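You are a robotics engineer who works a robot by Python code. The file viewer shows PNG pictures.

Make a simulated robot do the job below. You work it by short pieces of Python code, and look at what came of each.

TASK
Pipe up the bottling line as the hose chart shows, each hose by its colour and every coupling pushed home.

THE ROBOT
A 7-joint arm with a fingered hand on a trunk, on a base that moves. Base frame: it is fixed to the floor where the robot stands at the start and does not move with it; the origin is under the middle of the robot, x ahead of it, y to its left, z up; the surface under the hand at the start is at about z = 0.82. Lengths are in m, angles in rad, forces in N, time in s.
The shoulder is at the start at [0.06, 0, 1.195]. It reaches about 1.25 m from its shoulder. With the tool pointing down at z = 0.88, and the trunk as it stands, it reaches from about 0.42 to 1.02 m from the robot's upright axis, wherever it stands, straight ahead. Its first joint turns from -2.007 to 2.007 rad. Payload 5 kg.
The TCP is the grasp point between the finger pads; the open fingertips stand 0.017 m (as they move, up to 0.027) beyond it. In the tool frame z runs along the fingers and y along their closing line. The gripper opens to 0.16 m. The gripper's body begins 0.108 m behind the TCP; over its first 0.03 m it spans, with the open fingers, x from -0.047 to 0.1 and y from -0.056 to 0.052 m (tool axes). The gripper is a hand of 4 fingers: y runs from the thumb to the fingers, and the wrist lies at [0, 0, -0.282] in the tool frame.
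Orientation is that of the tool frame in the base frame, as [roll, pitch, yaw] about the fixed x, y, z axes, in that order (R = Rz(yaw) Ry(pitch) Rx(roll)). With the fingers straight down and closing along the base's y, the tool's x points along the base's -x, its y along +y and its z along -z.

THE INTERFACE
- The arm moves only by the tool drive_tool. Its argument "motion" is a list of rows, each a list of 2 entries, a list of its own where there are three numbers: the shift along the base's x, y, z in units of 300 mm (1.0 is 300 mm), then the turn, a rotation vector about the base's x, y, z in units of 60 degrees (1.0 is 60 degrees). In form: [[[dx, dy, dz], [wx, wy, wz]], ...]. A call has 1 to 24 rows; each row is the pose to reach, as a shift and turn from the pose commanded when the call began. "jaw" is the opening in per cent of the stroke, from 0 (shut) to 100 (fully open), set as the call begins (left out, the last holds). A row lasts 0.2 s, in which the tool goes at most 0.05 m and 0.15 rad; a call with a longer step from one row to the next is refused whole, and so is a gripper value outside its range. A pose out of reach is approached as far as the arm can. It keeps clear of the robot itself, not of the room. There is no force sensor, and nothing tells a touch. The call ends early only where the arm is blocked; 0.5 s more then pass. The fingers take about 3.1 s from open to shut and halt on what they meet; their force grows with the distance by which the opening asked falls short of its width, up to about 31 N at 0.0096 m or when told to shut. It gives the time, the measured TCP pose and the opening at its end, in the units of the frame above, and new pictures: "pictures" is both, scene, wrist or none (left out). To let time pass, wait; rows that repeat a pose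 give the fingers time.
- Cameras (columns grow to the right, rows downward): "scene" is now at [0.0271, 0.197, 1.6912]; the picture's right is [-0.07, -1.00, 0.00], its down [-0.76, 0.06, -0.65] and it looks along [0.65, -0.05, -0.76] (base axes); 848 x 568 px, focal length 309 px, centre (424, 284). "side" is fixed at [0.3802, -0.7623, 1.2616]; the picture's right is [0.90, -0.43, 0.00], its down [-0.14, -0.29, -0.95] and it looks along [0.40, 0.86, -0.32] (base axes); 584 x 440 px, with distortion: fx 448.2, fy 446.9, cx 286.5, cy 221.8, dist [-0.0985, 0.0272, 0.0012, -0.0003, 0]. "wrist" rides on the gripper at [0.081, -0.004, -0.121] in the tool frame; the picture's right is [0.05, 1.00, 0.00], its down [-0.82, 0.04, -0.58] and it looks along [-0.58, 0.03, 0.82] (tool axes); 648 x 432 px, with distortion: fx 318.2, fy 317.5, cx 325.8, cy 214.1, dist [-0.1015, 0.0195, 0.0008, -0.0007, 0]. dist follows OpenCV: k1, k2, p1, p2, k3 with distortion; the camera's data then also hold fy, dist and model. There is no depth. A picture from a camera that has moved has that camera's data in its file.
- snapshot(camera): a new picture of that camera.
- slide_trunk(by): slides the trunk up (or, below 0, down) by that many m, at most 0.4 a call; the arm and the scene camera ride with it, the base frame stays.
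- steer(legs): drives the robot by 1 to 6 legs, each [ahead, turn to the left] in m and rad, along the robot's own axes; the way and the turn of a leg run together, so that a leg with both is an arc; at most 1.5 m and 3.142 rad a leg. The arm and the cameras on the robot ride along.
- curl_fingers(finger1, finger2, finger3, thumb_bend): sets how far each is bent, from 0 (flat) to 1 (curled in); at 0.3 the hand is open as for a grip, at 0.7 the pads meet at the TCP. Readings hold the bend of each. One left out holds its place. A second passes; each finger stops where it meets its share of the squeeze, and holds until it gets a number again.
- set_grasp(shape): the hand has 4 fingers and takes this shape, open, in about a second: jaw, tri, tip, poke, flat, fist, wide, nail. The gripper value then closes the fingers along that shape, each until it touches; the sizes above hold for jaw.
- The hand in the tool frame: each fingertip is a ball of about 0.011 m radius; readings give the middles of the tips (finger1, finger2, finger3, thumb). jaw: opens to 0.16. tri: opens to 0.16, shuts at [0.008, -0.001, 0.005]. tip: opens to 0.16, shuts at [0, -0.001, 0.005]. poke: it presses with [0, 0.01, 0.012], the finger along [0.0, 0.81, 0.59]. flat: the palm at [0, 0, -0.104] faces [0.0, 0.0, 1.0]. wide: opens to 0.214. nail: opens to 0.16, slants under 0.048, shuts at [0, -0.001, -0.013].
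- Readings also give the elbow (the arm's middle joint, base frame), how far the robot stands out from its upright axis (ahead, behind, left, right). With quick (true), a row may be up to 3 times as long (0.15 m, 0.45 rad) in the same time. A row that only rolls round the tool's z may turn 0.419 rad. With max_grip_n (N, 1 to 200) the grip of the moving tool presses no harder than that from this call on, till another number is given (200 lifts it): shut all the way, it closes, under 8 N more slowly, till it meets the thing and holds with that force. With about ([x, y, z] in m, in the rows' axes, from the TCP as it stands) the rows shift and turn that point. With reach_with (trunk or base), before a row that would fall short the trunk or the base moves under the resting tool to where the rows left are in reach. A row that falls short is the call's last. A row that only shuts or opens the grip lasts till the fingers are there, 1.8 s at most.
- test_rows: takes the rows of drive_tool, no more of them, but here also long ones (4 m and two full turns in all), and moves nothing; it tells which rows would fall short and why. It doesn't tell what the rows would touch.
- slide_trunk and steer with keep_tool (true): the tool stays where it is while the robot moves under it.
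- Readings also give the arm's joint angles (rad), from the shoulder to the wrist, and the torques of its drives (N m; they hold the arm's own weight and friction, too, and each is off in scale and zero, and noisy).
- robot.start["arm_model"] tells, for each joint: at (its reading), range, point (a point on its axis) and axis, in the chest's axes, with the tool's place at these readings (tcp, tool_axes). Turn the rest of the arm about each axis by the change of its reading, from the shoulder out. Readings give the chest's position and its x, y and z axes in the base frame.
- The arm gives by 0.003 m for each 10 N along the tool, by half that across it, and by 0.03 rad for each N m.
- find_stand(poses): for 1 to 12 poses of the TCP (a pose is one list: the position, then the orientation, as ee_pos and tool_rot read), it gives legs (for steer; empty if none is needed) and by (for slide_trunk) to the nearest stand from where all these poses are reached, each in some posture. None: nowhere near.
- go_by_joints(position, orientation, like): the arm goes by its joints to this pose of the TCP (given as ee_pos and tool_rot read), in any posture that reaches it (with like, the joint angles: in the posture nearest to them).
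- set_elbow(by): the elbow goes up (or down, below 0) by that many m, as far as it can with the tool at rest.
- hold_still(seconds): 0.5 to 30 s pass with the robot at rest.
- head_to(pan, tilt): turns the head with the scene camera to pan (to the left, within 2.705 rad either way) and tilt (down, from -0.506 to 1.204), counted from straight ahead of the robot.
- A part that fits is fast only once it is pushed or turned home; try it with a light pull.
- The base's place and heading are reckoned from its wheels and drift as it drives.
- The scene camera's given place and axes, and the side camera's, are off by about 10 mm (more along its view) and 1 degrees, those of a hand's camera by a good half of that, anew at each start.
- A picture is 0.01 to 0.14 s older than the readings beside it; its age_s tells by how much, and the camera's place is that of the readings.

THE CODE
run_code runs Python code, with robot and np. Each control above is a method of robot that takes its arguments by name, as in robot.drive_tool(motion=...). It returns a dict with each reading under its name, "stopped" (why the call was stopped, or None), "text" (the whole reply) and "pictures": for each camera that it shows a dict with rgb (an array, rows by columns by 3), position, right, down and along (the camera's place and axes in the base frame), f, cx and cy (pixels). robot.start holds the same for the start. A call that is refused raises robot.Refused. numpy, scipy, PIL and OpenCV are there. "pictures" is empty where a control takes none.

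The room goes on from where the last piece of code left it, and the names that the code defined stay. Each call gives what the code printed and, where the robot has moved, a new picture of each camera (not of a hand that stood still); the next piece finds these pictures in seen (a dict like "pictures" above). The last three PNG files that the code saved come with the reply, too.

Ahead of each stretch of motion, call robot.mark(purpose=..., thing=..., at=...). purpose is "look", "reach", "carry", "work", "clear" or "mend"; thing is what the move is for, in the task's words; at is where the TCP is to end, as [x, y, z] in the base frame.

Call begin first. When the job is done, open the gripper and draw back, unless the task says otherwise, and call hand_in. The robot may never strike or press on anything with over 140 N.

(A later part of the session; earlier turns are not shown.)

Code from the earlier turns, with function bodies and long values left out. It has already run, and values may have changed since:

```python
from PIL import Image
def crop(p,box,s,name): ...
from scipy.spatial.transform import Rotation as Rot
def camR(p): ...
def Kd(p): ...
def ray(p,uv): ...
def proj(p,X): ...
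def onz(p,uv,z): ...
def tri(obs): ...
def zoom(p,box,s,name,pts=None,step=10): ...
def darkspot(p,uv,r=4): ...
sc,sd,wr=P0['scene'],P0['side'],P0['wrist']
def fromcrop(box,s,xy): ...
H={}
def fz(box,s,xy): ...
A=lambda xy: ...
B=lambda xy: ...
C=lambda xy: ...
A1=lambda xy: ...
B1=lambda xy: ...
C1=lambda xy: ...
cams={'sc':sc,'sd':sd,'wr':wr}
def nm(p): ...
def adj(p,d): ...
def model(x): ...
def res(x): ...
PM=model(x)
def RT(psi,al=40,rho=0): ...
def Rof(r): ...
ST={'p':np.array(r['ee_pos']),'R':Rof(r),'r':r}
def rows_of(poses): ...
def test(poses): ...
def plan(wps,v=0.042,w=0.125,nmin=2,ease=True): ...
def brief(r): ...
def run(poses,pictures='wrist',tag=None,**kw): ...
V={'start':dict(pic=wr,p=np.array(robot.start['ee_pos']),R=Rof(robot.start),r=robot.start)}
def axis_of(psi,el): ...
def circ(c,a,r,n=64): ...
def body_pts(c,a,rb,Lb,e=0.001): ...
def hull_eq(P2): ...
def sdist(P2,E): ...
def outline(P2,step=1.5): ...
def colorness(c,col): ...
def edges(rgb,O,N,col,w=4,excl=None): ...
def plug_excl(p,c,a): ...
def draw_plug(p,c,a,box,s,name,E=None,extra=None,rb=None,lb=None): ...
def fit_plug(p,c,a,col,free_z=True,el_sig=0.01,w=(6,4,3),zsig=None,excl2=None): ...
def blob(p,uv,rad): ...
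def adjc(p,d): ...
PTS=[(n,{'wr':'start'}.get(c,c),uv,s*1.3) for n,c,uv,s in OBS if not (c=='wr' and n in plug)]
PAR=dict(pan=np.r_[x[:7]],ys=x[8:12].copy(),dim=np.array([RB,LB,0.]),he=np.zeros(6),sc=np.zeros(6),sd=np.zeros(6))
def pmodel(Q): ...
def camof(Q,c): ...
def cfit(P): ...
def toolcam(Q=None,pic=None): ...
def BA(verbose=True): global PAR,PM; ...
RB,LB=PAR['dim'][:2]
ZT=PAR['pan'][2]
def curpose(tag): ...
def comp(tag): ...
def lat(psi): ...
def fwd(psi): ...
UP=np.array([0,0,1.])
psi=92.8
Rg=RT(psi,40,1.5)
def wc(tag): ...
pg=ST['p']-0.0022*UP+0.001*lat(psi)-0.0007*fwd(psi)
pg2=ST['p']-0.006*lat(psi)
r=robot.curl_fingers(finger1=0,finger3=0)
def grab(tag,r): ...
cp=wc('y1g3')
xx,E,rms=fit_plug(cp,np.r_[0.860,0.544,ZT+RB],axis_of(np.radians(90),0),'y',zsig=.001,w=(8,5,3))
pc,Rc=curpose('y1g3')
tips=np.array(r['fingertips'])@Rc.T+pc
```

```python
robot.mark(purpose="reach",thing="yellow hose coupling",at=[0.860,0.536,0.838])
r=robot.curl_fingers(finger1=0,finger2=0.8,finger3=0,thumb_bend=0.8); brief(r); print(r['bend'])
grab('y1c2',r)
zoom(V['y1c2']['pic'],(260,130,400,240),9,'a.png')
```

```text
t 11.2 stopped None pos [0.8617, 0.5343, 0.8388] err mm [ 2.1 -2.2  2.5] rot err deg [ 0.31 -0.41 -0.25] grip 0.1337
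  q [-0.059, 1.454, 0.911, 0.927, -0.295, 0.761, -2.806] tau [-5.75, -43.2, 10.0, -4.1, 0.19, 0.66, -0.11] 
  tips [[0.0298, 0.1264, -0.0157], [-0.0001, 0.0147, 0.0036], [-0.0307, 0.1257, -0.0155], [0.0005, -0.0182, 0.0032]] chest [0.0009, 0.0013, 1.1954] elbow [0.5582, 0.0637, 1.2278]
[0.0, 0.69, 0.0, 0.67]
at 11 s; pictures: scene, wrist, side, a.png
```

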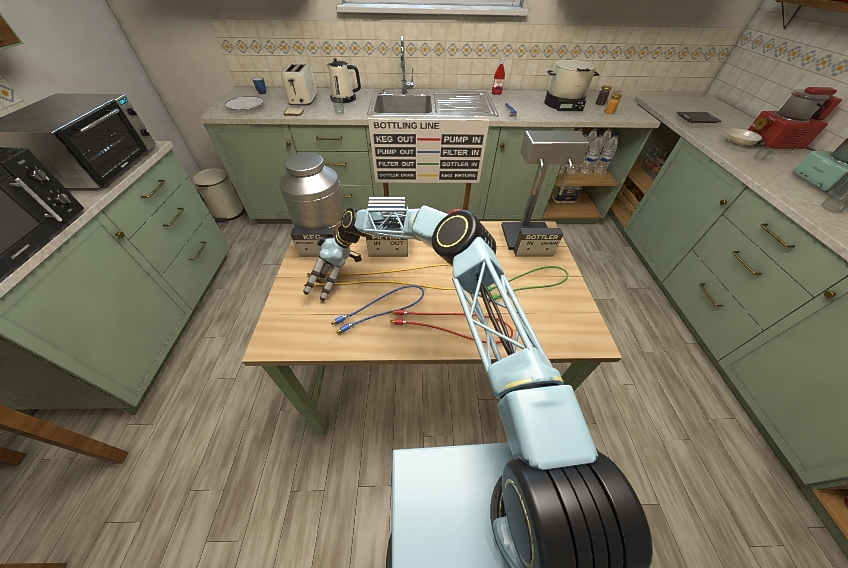

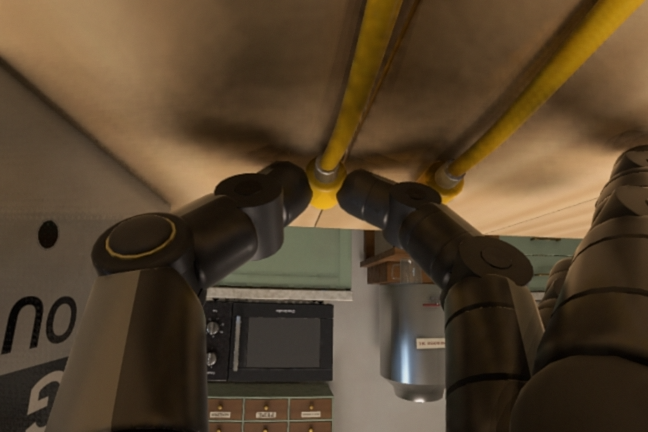

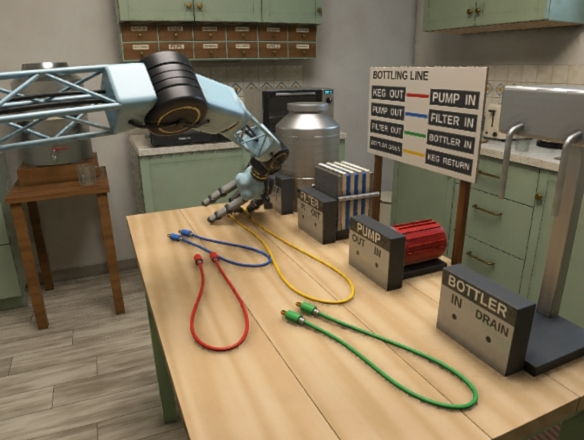

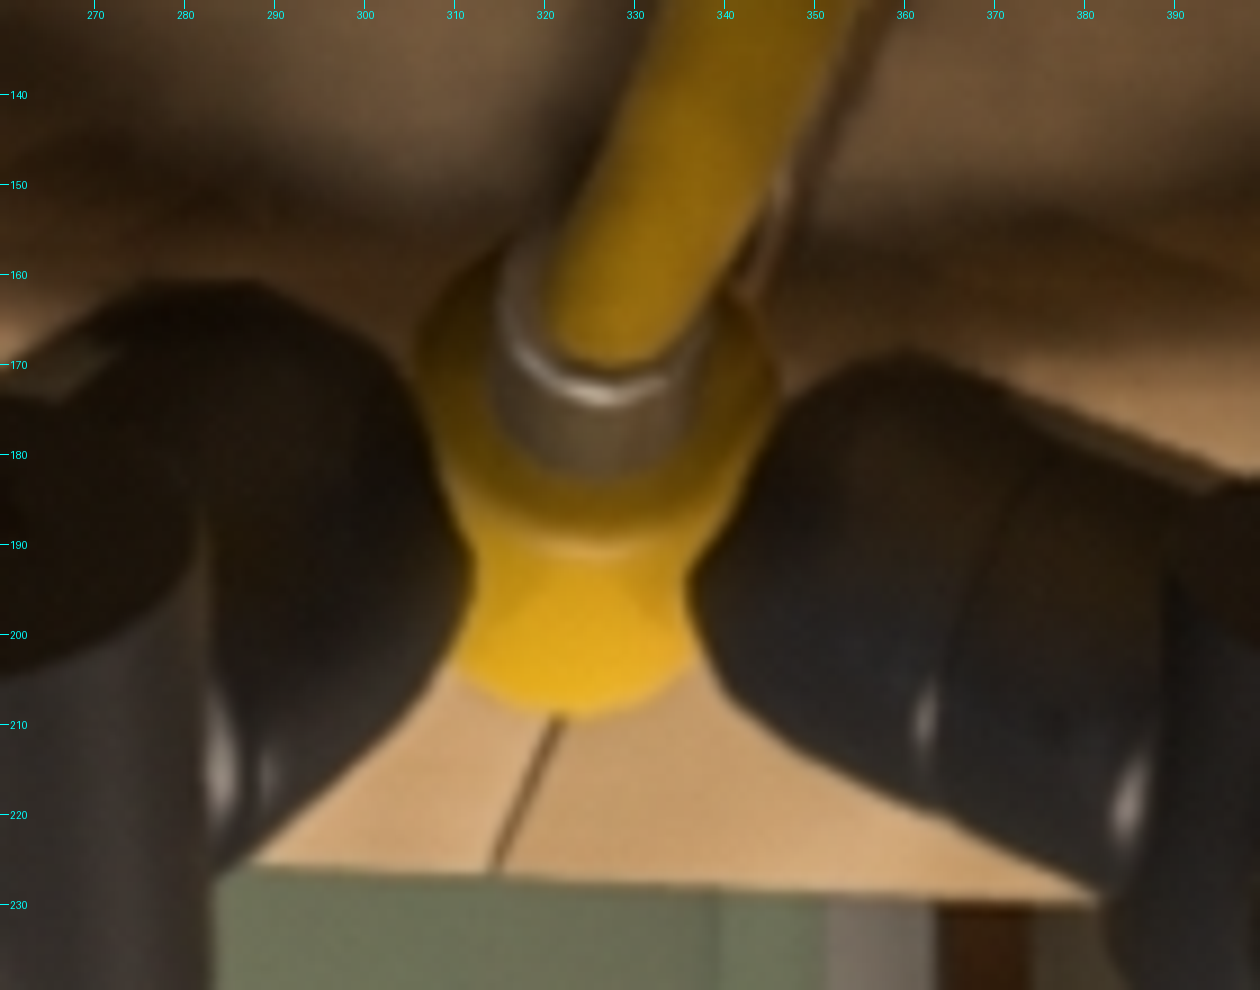

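```python
scA,sdA=camof(PAR,'sc'),camof(PAR,'sd')
print('nozzle',tri([(scA,(534,194)),(sdA,(502,198))]),tri([(scA,(561,194)),(sdA,(555,215))]),tri([(scA,(532.5,142)),(sdA,(505,87))]))
print('table corners',[onz(scA,q,ZT) for q in [(621,358),(555,221),(244,361)]])
print('sign',tri([(scA,(488,120)),(sdA,(488,67))]),tri([(scA,(480,183)),(sdA,(475,183))]))
robot.mark(purpose="carry",thing="yellow hose coupling",at=[0.845,0.52,0.90])
p1=ST['p']+np.array([-0.012,-0.012,0.06])
r=run([(ST['p']+.010*UP,Rg),(ST['p']+[-.003,-.003,.03],Rg),(p1,Rg)],tag='y1l')
zoom(V['y1l']['pic'],(260,130,400,240),9,'a.png')
```

```text
nozzle (array([ 1.0072, -0.2905,  1.0593]), [array([ 0.1, -0.3]), array([-0.3,  0.5])]) (array([ 1.0006, -0.3909,  1.0602]), [array([ 0. , -0.1]), array([-0.2,  0.2])]) (array([ 1.0402, -0.2439,  1.2365]), [array([-0. ,  0.1]), array([ 0.1, -0.1])])
table corners [array([ 0.4496, -0.4663,  0.8203]), array([ 1.1494, -0.5031,  0.8203]), array([0.5088, 0.7014, 0.8203])]
sign (array([ 1.15  , -0.1106,  1.2679]), [array([ 0.2, -0.5]), array([-0.4,  0.7])]) (array([ 1.1415, -0.1169,  1.0305]), [array([ 0.1, -0.4]), array([-0.4,  0.6])])
t 12.4 stopped None pos [0.8491, 0.5241, 0.8963] err mm [ 1.5 -0.4  0. ] rot err deg [ 0.18 -0.11 -0.27] grip 0.1336
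  q [-0.017, 1.34, 0.895, 1.045, -0.253, 0.754, -2.772] tau [-5.26, -46.16, 14.86, -8.83, 1.02, -0.42, -0.26] 
  tips [[0.0298, 0.1264, -0.0157], [-0.0001, 0.0147, 0.0036], [-0.0307, 0.1257, -0.0155], [0.0005, -0.0182, 0.0032]] chest [0.0007, -0.0002, 1.1925] elbow [0.5533, 0.0434, 1.283]
at 12 s; pictures: scene, wrist, side, a.png
```

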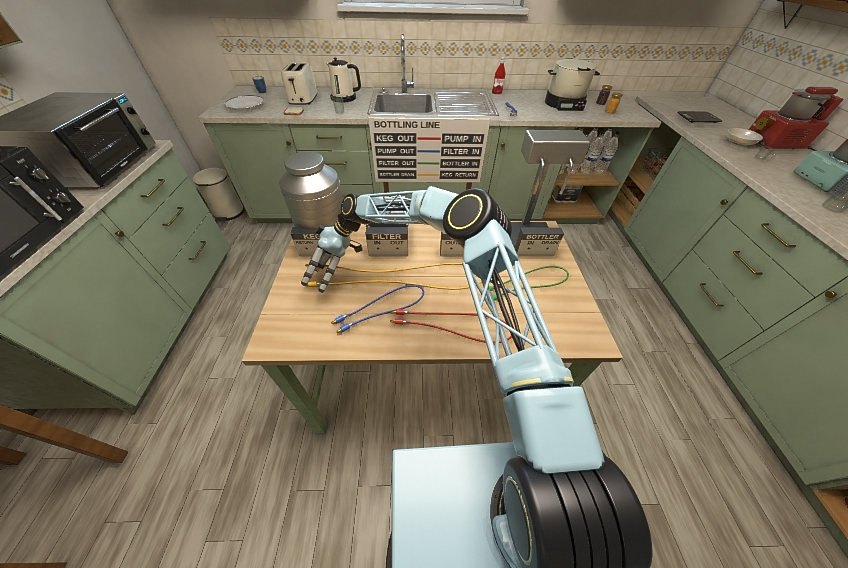

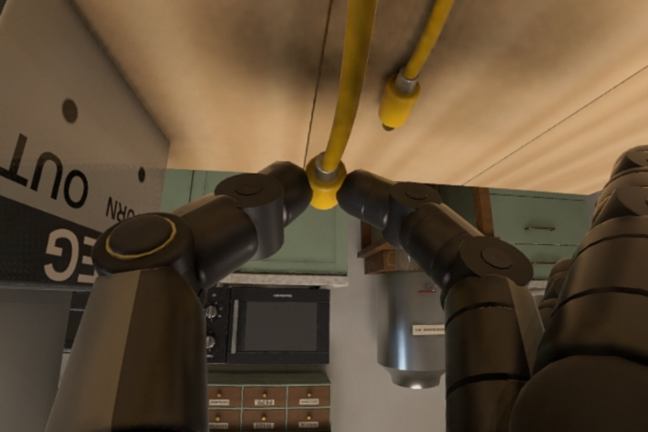

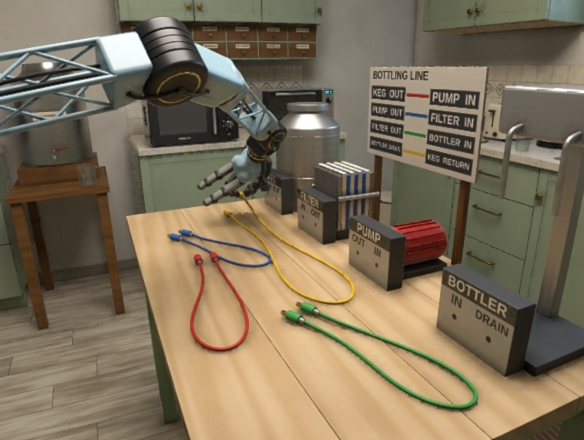

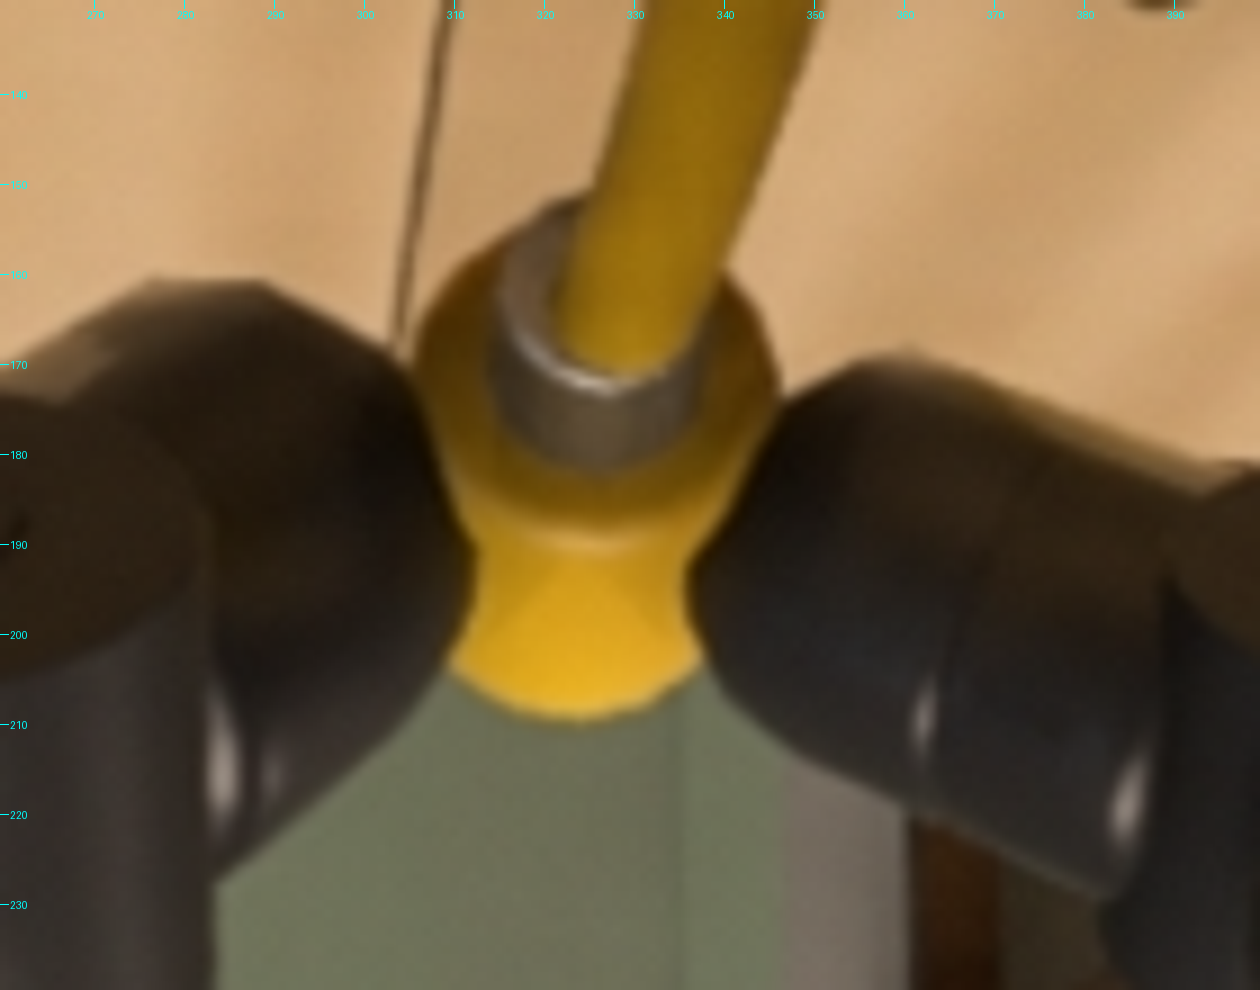

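```python
wps=[((0.81,0.42,1.01),RT(60,40,1.5)),((0.81,0.10,1.10),RT(15,40,1.5)),((0.80,-0.30,1.06),RT(0,40,0))]
poses=plan(wps,v=0.044); print(len(poses)); test(poses[:24])
robot.mark(purpose="carry",thing="yellow hose to BOTTLER DRAIN",at=[0.80,-0.30,1.06])
r=run(poses,tag='y1m')
zoom(V['y1m']['pic'],(260,130,400,240),9,'a.png')
```

```text
23
every row is in reach
fingertips at the last pose, as now bent (base frame): [[0.767, -0.174, 1.053], [0.802, -0.285, 1.057], [0.812, -0.174, 1.092], [0.802, -0.318, 1.057]]
t 17.5 stopped None pos [0.8011, -0.2992, 1.0589] err mm [ 1.1  0.8 -1.1] rot err deg [ 0.2  -0.05  0.02] grip 0.1273
  q [0.96, 0.642, 0.613, 1.874, -0.01, 0.099, -2.119] tau [-5.23, -32.52, 7.12, -10.85, 0.14, -1.38, -0.13] 
  tips [[0.0298, 0.1264, -0.0157], [0.0001, 0.007, 0.0004], [-0.0307, 0.1257, -0.0155], [0.0, -0.0125, 0.0028]] chest [-0.0011, -0.0016, 1.1955] elbow [0.2689, -0.2534, 1.572]
at 17 s; pictures: scene, wrist, side, a.png
```

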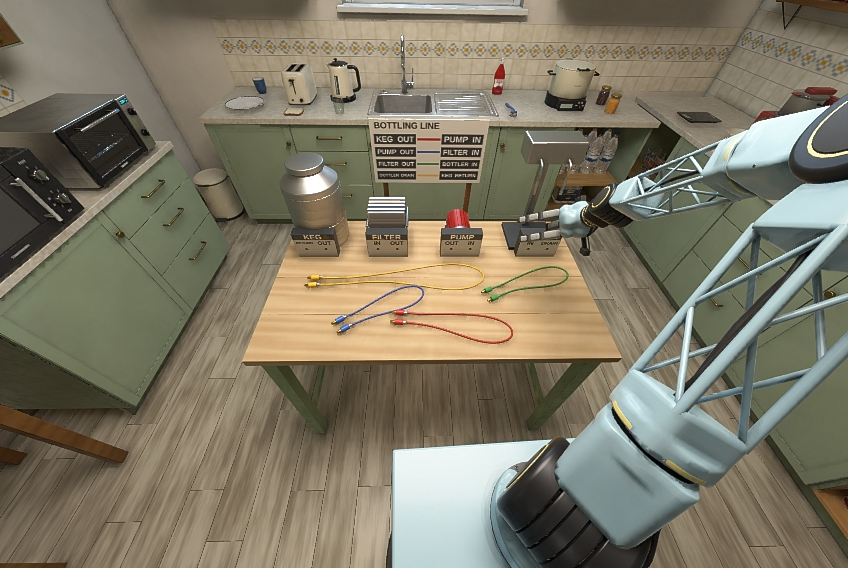

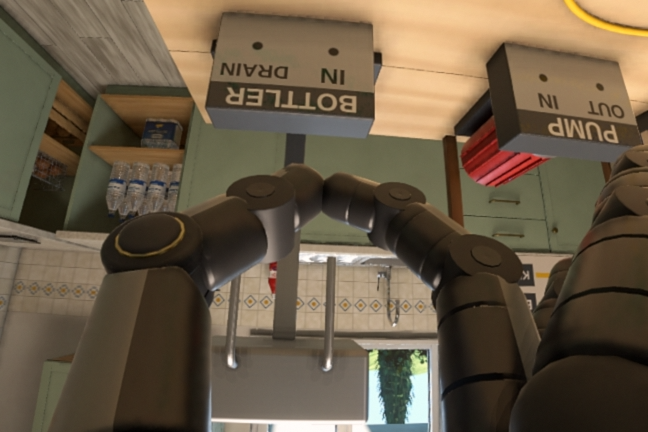

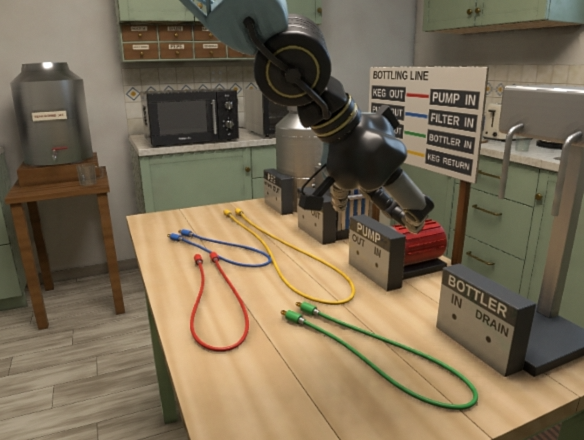

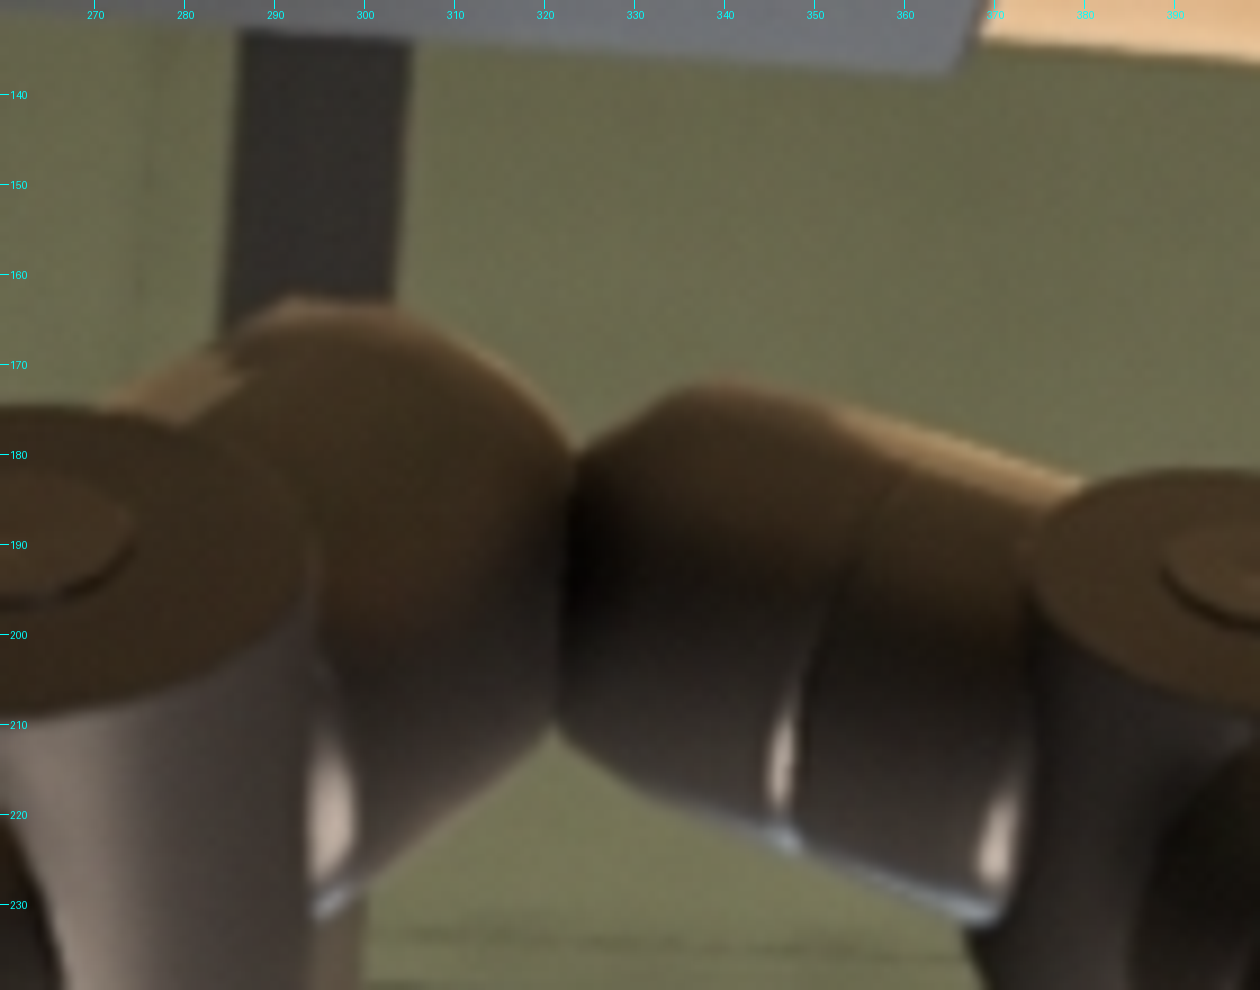

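```python
SC2=seen['scene']; SD2=seen['side']
im1=zoom(sc,(295,262,375,300),12,None); im2=zoom(SC2,(295,262,375,300),12,None)
im=Image.new('RGB',(im1.width,im1.height*2)); im.paste(im1,(0,0)); im.paste(im2,(0,im1.height)); im.save('a.png')
p=V['y1m']['pic']; cp=wc('y1m')
zoom(p,(190,0,648,175),3,'b.png',pts=np.array([proj(cp,PM[k]) for k in PM if k[0] in 'PB']),step=20)
zoom(p,(180,130,480,300),5,'c.png')
```

```text
at 17 s; pictures: a.png, b.png, c.png
```

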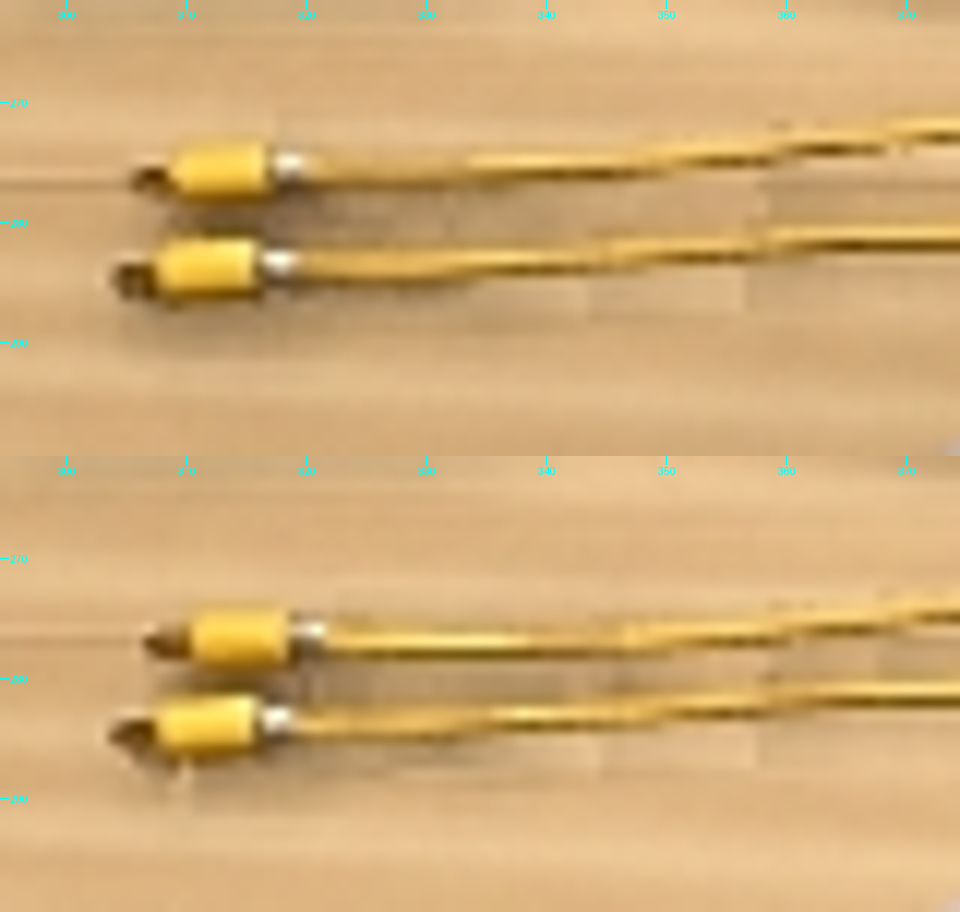

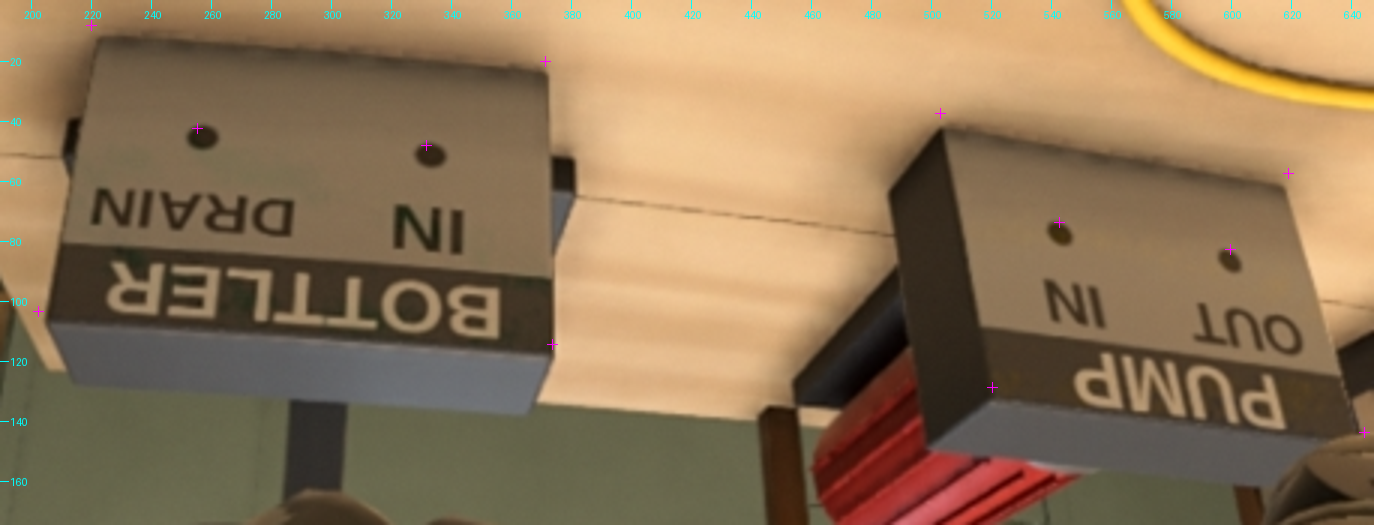

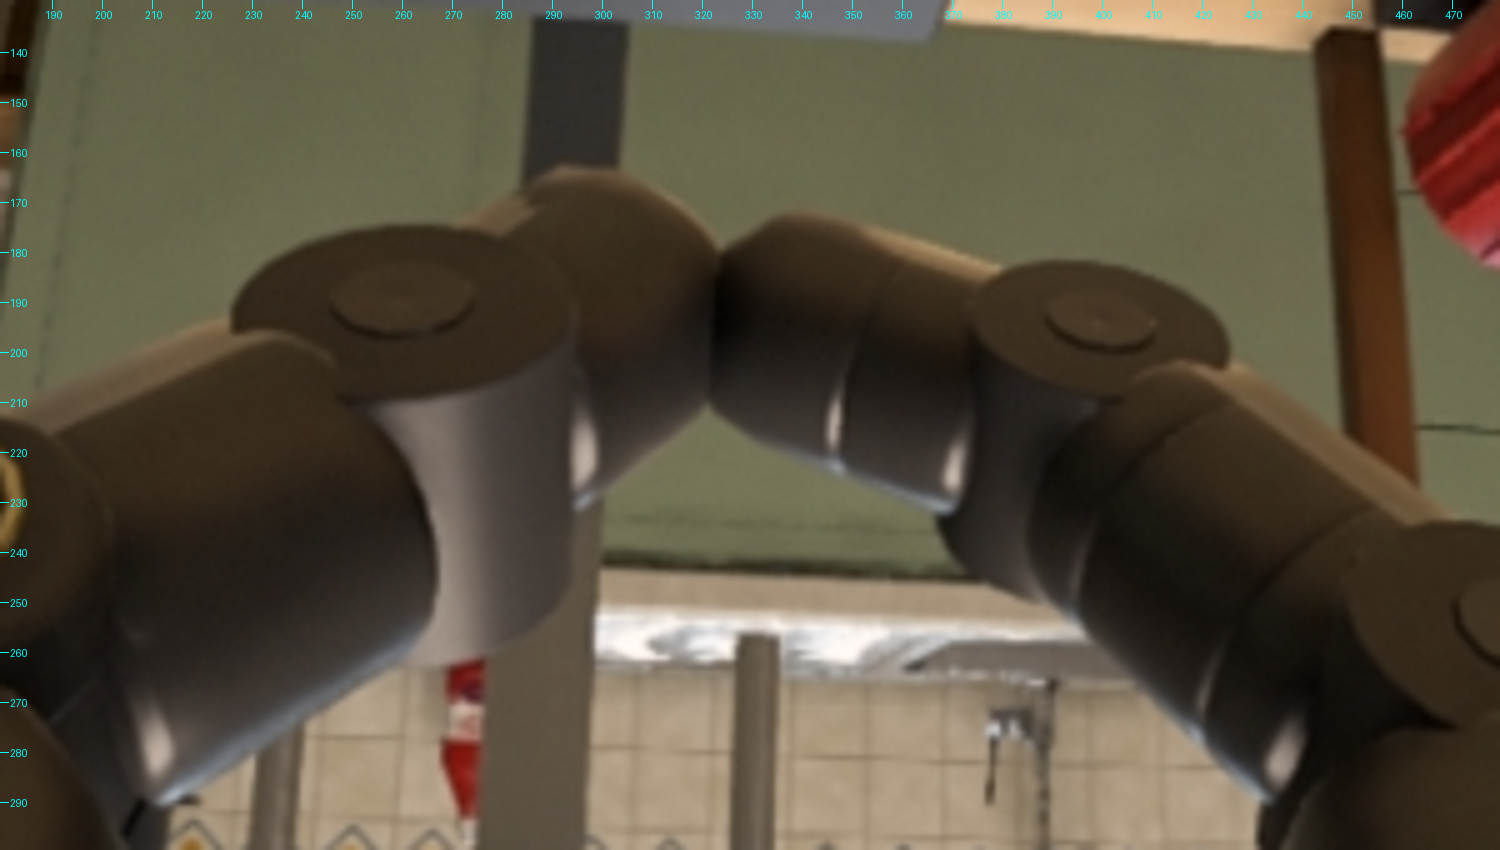

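```python
for k in V: print(k,V[k]['r']['robot x, y, heading'],V[k]['r']['chest position'],np.round(V[k]['r']['chest axes'],4).ravel()[[1,2,5]], np.round((curpose(k)[0]-V[k]['p'])*1e3,1), np.round(np.degrees(Rot.from_matrix(curpose(k)[1]@V[k]['R'].T).as_rotvec()),2))
for n in ['KR','KO','FI','FO','PO','PI']:
    uv=H[n][0][1]; print(n,darkspot(SC2,uv,2)-uv)
print(SC2['position'],SC2['right'],SC2['along'])
p=V['y1m']['pic']
for n,uv in dict(BD=(257,45),BI=(333,51),PI=(542,77),PO=(599,86)).items():
    c,ax,E=blob(p,uv,9); print(n,c,ax); PTS.append((n,'y1m',c,0.3))
for n,xy in dict(B_br=(98,35),B_bl=(548,72),B_tr=(48,322),B_tl=(554,354),P_br=(944,127),P_bl=(1285,186),P_tr=(994,400)).items(): PTS.append((n,'y1m',fz((190,0),3,xy),.8))
for tag,n,uv,rad in [('y1g','KO',(23,234),20),('y1l','KO',(69,110),18),('y1l','KR',(141,174),12)]:
    c,ax,E=blob(V[tag]['pic'],uv,rad); print(tag,n,c,ax); PTS.append((n,tag,c,0.4))
VS=np.array([.0006]*3+[.001]*3)
SG=BA()
```

```text
start [-0.0019, -0.0026, -0.002] [0.0011, 0.0016, 1.1953] [ 0.     -0.0001 -0.0002] [ 0.2 -0.2  0.6] [-0.03  0.03 -0.01]
y1pre [-0.0019, -0.0026, -0.002] [0.0009, 0.0015, 1.1953] [-0.0001  0.0001 -0.0001] [-0.2  0.2 -0.6] [0.03 0.02 0.03]
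y1g [-0.0019, -0.0026, -0.002] [0.001, 0.0016, 1.1954] [ 0.0001  0.     -0.0001] [ 1.3 -0.6  0.2] [-0.1  -0.    0.14]
y1c [-0.0019, -0.0026, -0.002] [0.0008, 0.0014, 1.1953] [0.0002 0.0002 0.    ] [ 0.8 -0.7  0.5] [0.07 0.02 0.09]
y1g2 [-0.0019, -0.0026, -0.002] [0.0007, 0.0014, 1.1954] [0.0001 0.0003 0.    ] [ 1.3 -1.4  0.7] [0.04 0.02 0.19]
y1g3 [-0.0019, -0.0026, -0.002] [0.0009, 0.0015, 1.1953] [-0.0001  0.0002  0.    ] [ 0.5  1.6 -0.8] [ 0.09 -0.07 -0.07]
y1c2 [-0.0019, -0.0026, -0.002] [0.0009, 0.0013, 1.1954] [-0.0002  0.0002  0.0001] [-0.1  1.6 -0.1] [ 0.1   0.02 -0.02]
y1l [-0.0019, -0.0026, -0.002] [0.0007, -0.0002, 1.1925] [0.0001 0.     0.    ] [-0.3  0.7  1.3] [-0.    0.07  0.02]
y1m [-0.0019, -0.0026, -0.002] [-0.0011, -0.0016, 1.1955] [0.0001 0.0001 0.0002] [-1.2 -1.5  1.9] [ 0.03 -0.18 -0.12]
KR [0.0226 0.0801]
KO [0.017  0.0337]
FI [0.0099 0.0437]
FO [-0.0226  0.052 ]
PO [-0.0135  0.0377]
PI [-0.0034  0.0335]
[0.0268 0.1964 1.6917] [-0.0741 -0.9973 -0.0002] [ 0.6476 -0.048  -0.7605]
BD [257.1165  45.4055] (7.792152404785156, 10.205493927001953)
BI [333.0768  51.3623] (7.727263927459717, 10.115411758422852)
PI [542.8331  77.4619] (6.222683906555176, 9.204840660095215)
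PO [599.4811  86.5918] (5.6233415603637695, 8.861062049865723)
y1g KO [ 22.7465 233.6382] (22.005329132080078, 28.264795303344727)
y1l KO [ 69.4325 110.6029] (15.121537208557129, 24.070470809936523)
y1l KR [141.1833 174.4074] (6.7246575355529785, 15.035012245178223)
pan [ 0.9385 -0.0447  0.8214  0.0432  0.117   0.0791  0.0382] +- [0.001  0.0019 0.0011 0.0004 0.0005 0.0003 0.0002]
ys [ 0.5923  0.3112  0.021  -0.2903] +- [0.0014 0.0013 0.0014 0.0016]
dim [ 0.0092  0.0277 -0.0309] +- [0.0001 0.0005 0.1228]
he [-0.0002  0.0039  0.0037 -0.0019  0.0007 -0.0025] +- [0.0008 0.0009 0.0009 0.002  0.0016 0.0016]
sc [ 0.0013  0.0009  0.0005  0.0185  0.0059 -0.0183] +- [0.0041 0.0054 0.0022 0.0045 0.0032 0.0018]
sd [ 0.0064 -0.0019  0.0037 -0.0013  0.0067  0.0135] +- [0.0032 0.0023 0.0024 0.0017 0.0026 0.0025]
v_start [-0.0001  0.0004 -0.     -0.0005 -0.0002  0.0001] +- 
v_y1pre [ 0.0001  0.0005 -0.0002 -0.0004 -0.0001  0.0005] +- 
v_y1l [-0.0009 -0.001  -0.0004  0.0005 -0.0005  0.0002] +- 
v_y1g [ 0.0008  0.0005  0.0008 -0.0001  0.0004 -0.0001] +- 
v_y1m [-0.     -0.0005 -0.0001  0.0005  0.0005 -0.0008] +- 
[('K_tr', 'sc', array([-1.8,  0.1]))]
at 17 s; pictures: none, as the robot has not moved
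```

```python
HE_R=np.mean([V[k]['R'].T@camR(V[k]['pic']) for k in V],0); u,s_,vt=np.linalg.svd(HE_R); HE_R=u@vt
HE_p=np.mean([V[k]['R'].T@(V[k]['pic']['position']-V[k]['p']) for k in V],0); print(HE_p)
robot.mark(purpose="mend",thing="yellow hose coupling",at=[0.82,0.36,1.02])
r=robot.set_grasp(shape='nail'); print(r['fingertips'],r['bend'])
poses=plan([((0.82,0.36,1.02),RT(62,30,1.5))],v=0.046); print(len(poses))
r=run(poses,jaw=17,tag='nail'); print(r['bend'])
zoom(V['nail']['pic'],(180,130,480,300),5,'a.png')
```

```text
[ 0.0807 -0.0038 -0.1207]
[[0.0302, 0.1232, -0.0138], [-0.0007, 0.0882, 0.0077], [-0.0302, 0.1258, -0.0152], [-0.0004, -0.0884, 0.0077]] [0.02, 0.31, 0.01, 0.31]
16
t 22.1 stopped None pos [0.8213, 0.3599, 1.0207] err mm [ 1.3 -0.1  0.7] rot err deg [-0.31  0.19 -0.01] grip 0.0273
  q [0.113, 0.834, 0.665, 1.569, -0.199, 0.494, -2.204] tau [-3.56, -40.1, 11.05, -10.4, 0.48, -0.85, -0.19] 
  tips [[0.0299, 0.1182, -0.0089], [0.0005, 0.024, -0.0107], [-0.0302, 0.1258, -0.0152], [-0.0002, -0.0269, -0.0138]] chest [0.0002, 0.0005, 1.1948] elbow [0.4538, -0.019, 1.5067]
[0.06, 0.68, 0.01, 0.53]
at 22 s; pictures: scene, wrist, side, a.png
```

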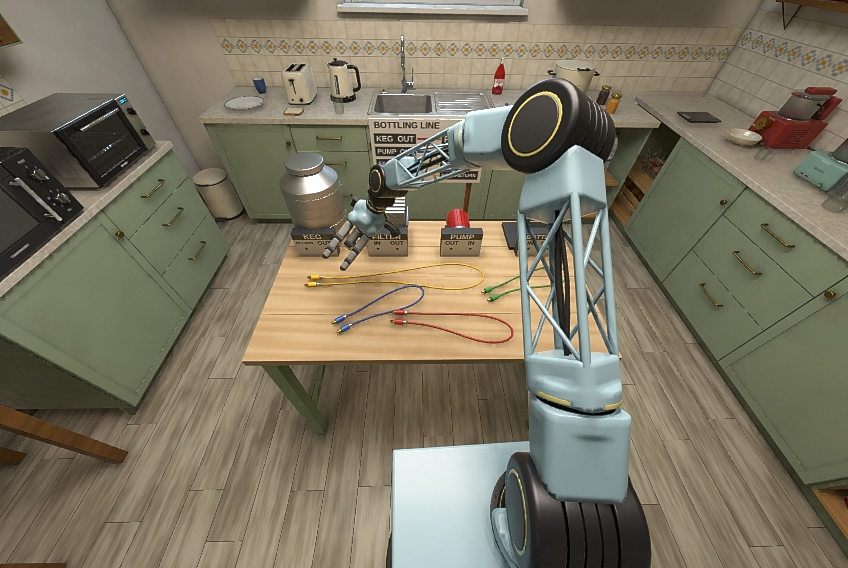

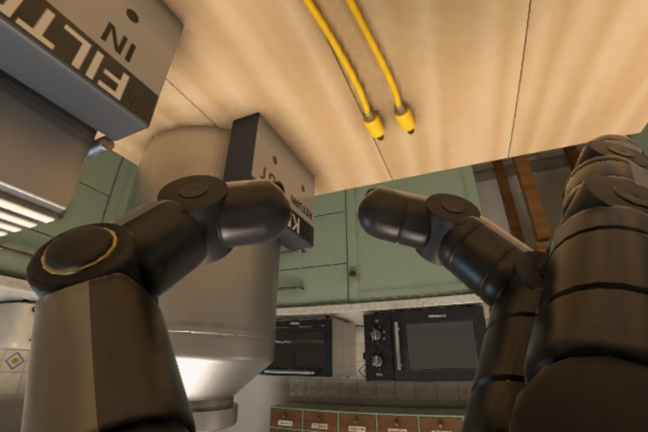

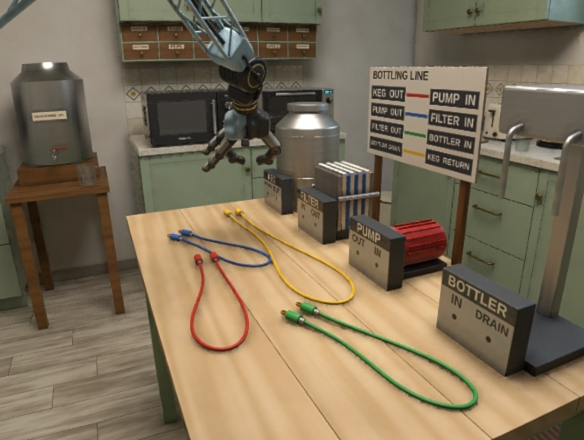

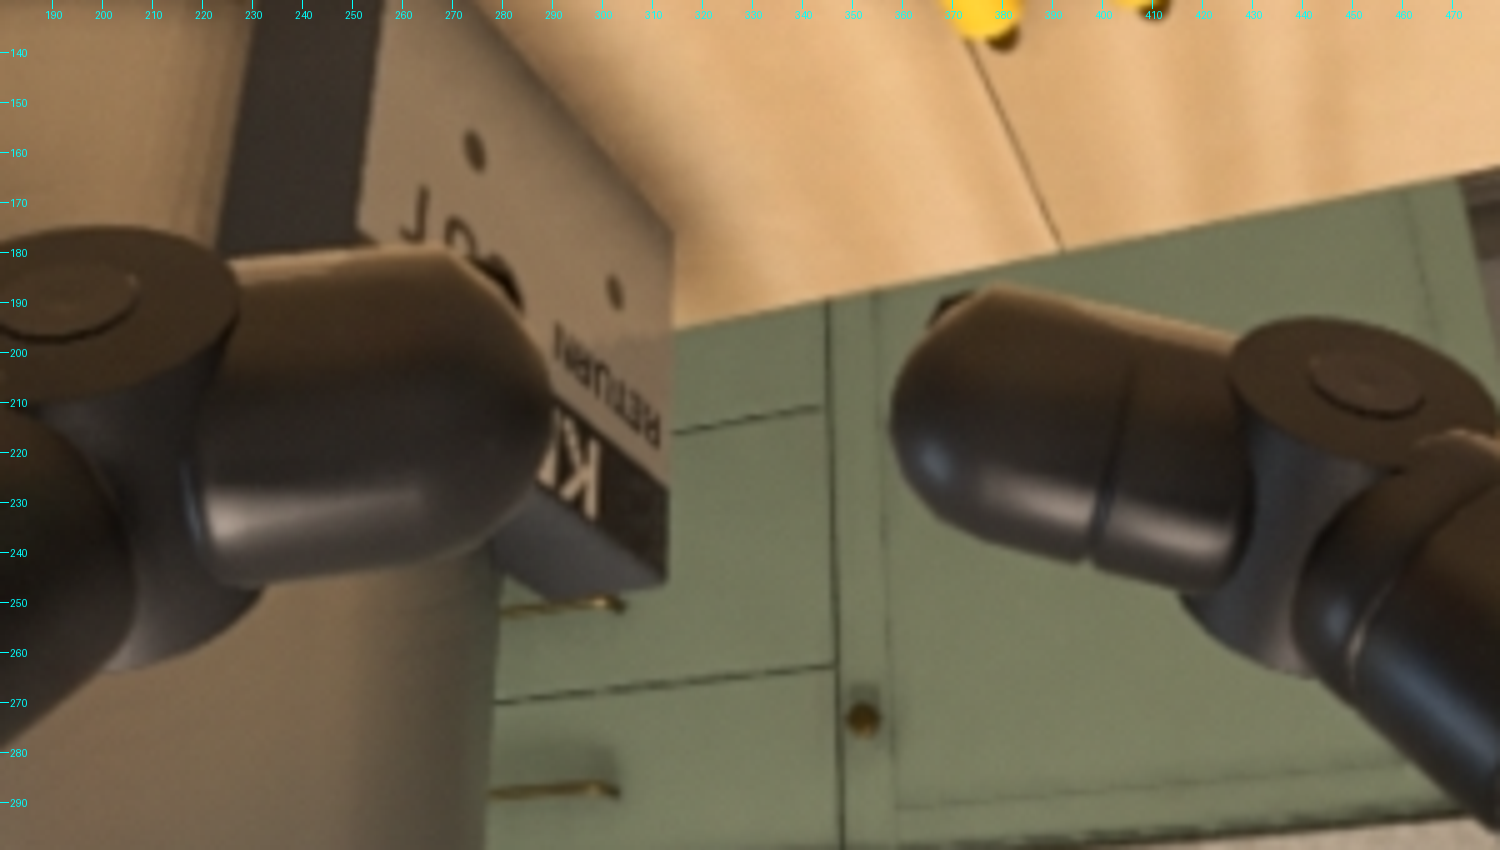

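```python
def bestpose(tag):
    pc,Rc=curpose(tag); v=V[tag]
    return 0.35*pc+0.65*v['p'], Rot.from_matrix([Rc,v['R']]).mean().as_matrix()
def wc(tag):
    p,R=bestpose(tag); q=dict(V[tag]['pic']); q['position']=p+R@HE_p; q['right'],q['down'],q['along']=(R@HE_R).T
    return adjc(q,PAR['he'])
def camof(Q,c):
    if c in('sc','sd'): return adjc(cams[c],Q[c])
    v=V[c]
    if 'nom' not in v:
        p,R=bestpose(c); q=dict(v['pic']); q['position']=p+R@HE_p; q['right'],q['down'],q['along']=(R@HE_R).T; v['nom']=q
    return adjc(v['nom'],Q['he']+Q.get('v_'+c,np.zeros(6)))
VS=np.array([.0005]*3+[.001]*3)
for n,uv in dict(KO=(274.5,159.5),KR=(302.5,188),FI=(132,16)).items():
    c,ax,E=blob(V['nail']['pic'],uv,7 if n!='FI' else 11); print(n,c,ax,proj(wc('nail'),PM[n])); PTS.append((n,'nail',c,0.4))
SG=BA(); ZT=PAR['pan'][2]; RB,LB=PAR['dim'][:2]
def table_plug(tag,uv,psi,col,name='a.png',**kw):
    cp=wc(tag); c=onz(cp,uv,ZT+RB)
    xx,E,rms=fit_plug(cp,c,axis_of(np.radians(psi),0),col,zsig=.0005,**kw); print(xx[:3],np.degrees(xx[3:]),len(E),round(rms,2))
    u,v=proj(cp,xx[:3]).astype(int); im=draw_plug(cp,xx[:3],axis_of(*xx[3:]),(u-55,v-45,u+55,v+45),6,name,E)
    return xx[:3],np.degrees(xx[3])
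c1,a1=table_plug('nail',(374,126),90,'y',w=(4,3,2)); c2,a2=table_plug('nail',(404,119),94,'y','b.png',w=(4,3,2))
AL=22
test([(c1+[0,-.008,.007],RT(93,AL,-3)),((0.8,0.1,1.05),RT(20,AL,-3)),(PM['BD']+[-0.02,0,.008],RT(2,AL))])
for al in (22,26,30,34): test([(PM['KR']+[-0.02,0,.008],RT(-2.6,al))])
```

```text
KO [274.4894 159.7752] (3.6715729236602783, 8.130514144897461) [274.2484 160.0063]
KR [302.5192 188.1123] (2.9282212257385254, 6.765305995941162) [302.2302 188.3102]
FI [132.1133  15.4959] (8.448634147644043, 16.533153533935547) [131.2289  15.7258]
pan [ 0.9383 -0.0446  0.8211  0.0431  0.1167  0.0789  0.0381] +- [0.0009 0.0017 0.0011 0.0004 0.0005 0.0003 0.0001]
ys [ 0.5922  0.3115  0.0215 -0.2891] +- [0.0013 0.0011 0.0012 0.0014]
dim [ 0.0092  0.0277 -0.0353] +- [0.0001 0.0005 0.1228]
he [ 0.0001  0.0036  0.004  -0.0018  0.0006 -0.0023] +- [0.0008 0.0009 0.0008 0.0017 0.0016 0.0014]
sc [ 0.0014  0.001   0.0021  0.0184  0.0054 -0.0184] +- [0.0041 0.0054 0.0021 0.0045 0.0032 0.0018]
sd [ 0.0065 -0.0016  0.0058 -0.0013  0.0065  0.0135] +- [0.0031 0.0022 0.0023 0.0017 0.0025 0.0025]
v_start [-0.      0.0002  0.0001 -0.0005 -0.     -0.0002] +- 
v_y1pre [ 0.0004 -0.      0.0001 -0.0002  0.0001  0.0008] +- 
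v_y1l [-0.0005 -0.0004 -0.0002  0.0004 -0.0005  0.0002] +- 
v_y1g [ 0.0003  0.0003  0.0003 -0.0001  0.0003 -0.0001] +- 
v_y1m [ 0.     -0.0002 -0.0002  0.0004  0.0004 -0.0004] +- 
v_nail [-0.0003  0.0002 -0.0001 -0.0001 -0.0003 -0.0003] +- 
[('K_tr', 'sc', array([-1.8,  0.1]))]
[0.8424 0.5412 0.8302] [89.1035 -0.0097] 37 0.97
[0.8058 0.5445 0.8301] [92.6054  0.005 ] 39 1.07
every row is in reach
fingertips at the last pose, as now bent (base frame): [[0.867, -0.252, 0.869], [0.898, -0.345, 0.882], [0.92, -0.243, 0.897], [0.898, -0.396, 0.885]]
would fall short: row 1 (row 1: the arm is stretched; short by 0.015 m and 0.052 rad; no clear posture reaches the last pose from here; it does with the base 0.2 m ahead and 0.0 to the left; it does with the tool turned by [0.332, -0.384, 0.14] rad about the base axes; with reach_with the robot looks for a place from which the rows are in reach)
fingertips at the last pose, as now bent (base frame): [[0.919, 0.707, 0.869], [0.942, 0.612, 0.882], [0.973, 0.711, 0.897], [0.939, 0.561, 0.885]]
would fall short: row 1 (row 1: the arm is stretched; short by 0.003 m and 0.017 rad; no clear posture reaches the last pose from here; it does with the base 0.1 m ahead and 0.0 to the left; it does with the tool turned by [0.314, -0.384, 0.157] rad about the base axes; with reach_with the robot looks for a place from which the rows are in reach)
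fingertips at the last pose, as now bent (base frame): [[0.92, 0.707, 0.867], [0.941, 0.612, 0.882], [0.971, 0.711, 0.899], [0.938, 0.561, 0.885]]
every row is in reach
fingertips at the last pose, as now bent (base frame): [[0.92, 0.707, 0.865], [0.941, 0.612, 0.882], [0.969, 0.712, 0.9], [0.937, 0.561, 0.884]]
every row is in reach
fingertips at the last pose, as now bent (base frame): [[0.921, 0.707, 0.863], [0.94, 0.612, 0.881], [0.967, 0.712, 0.901], [0.936, 0.561, 0.884]]
at 22 s; pictures: scene, wrist, side, a.png, b.png
```

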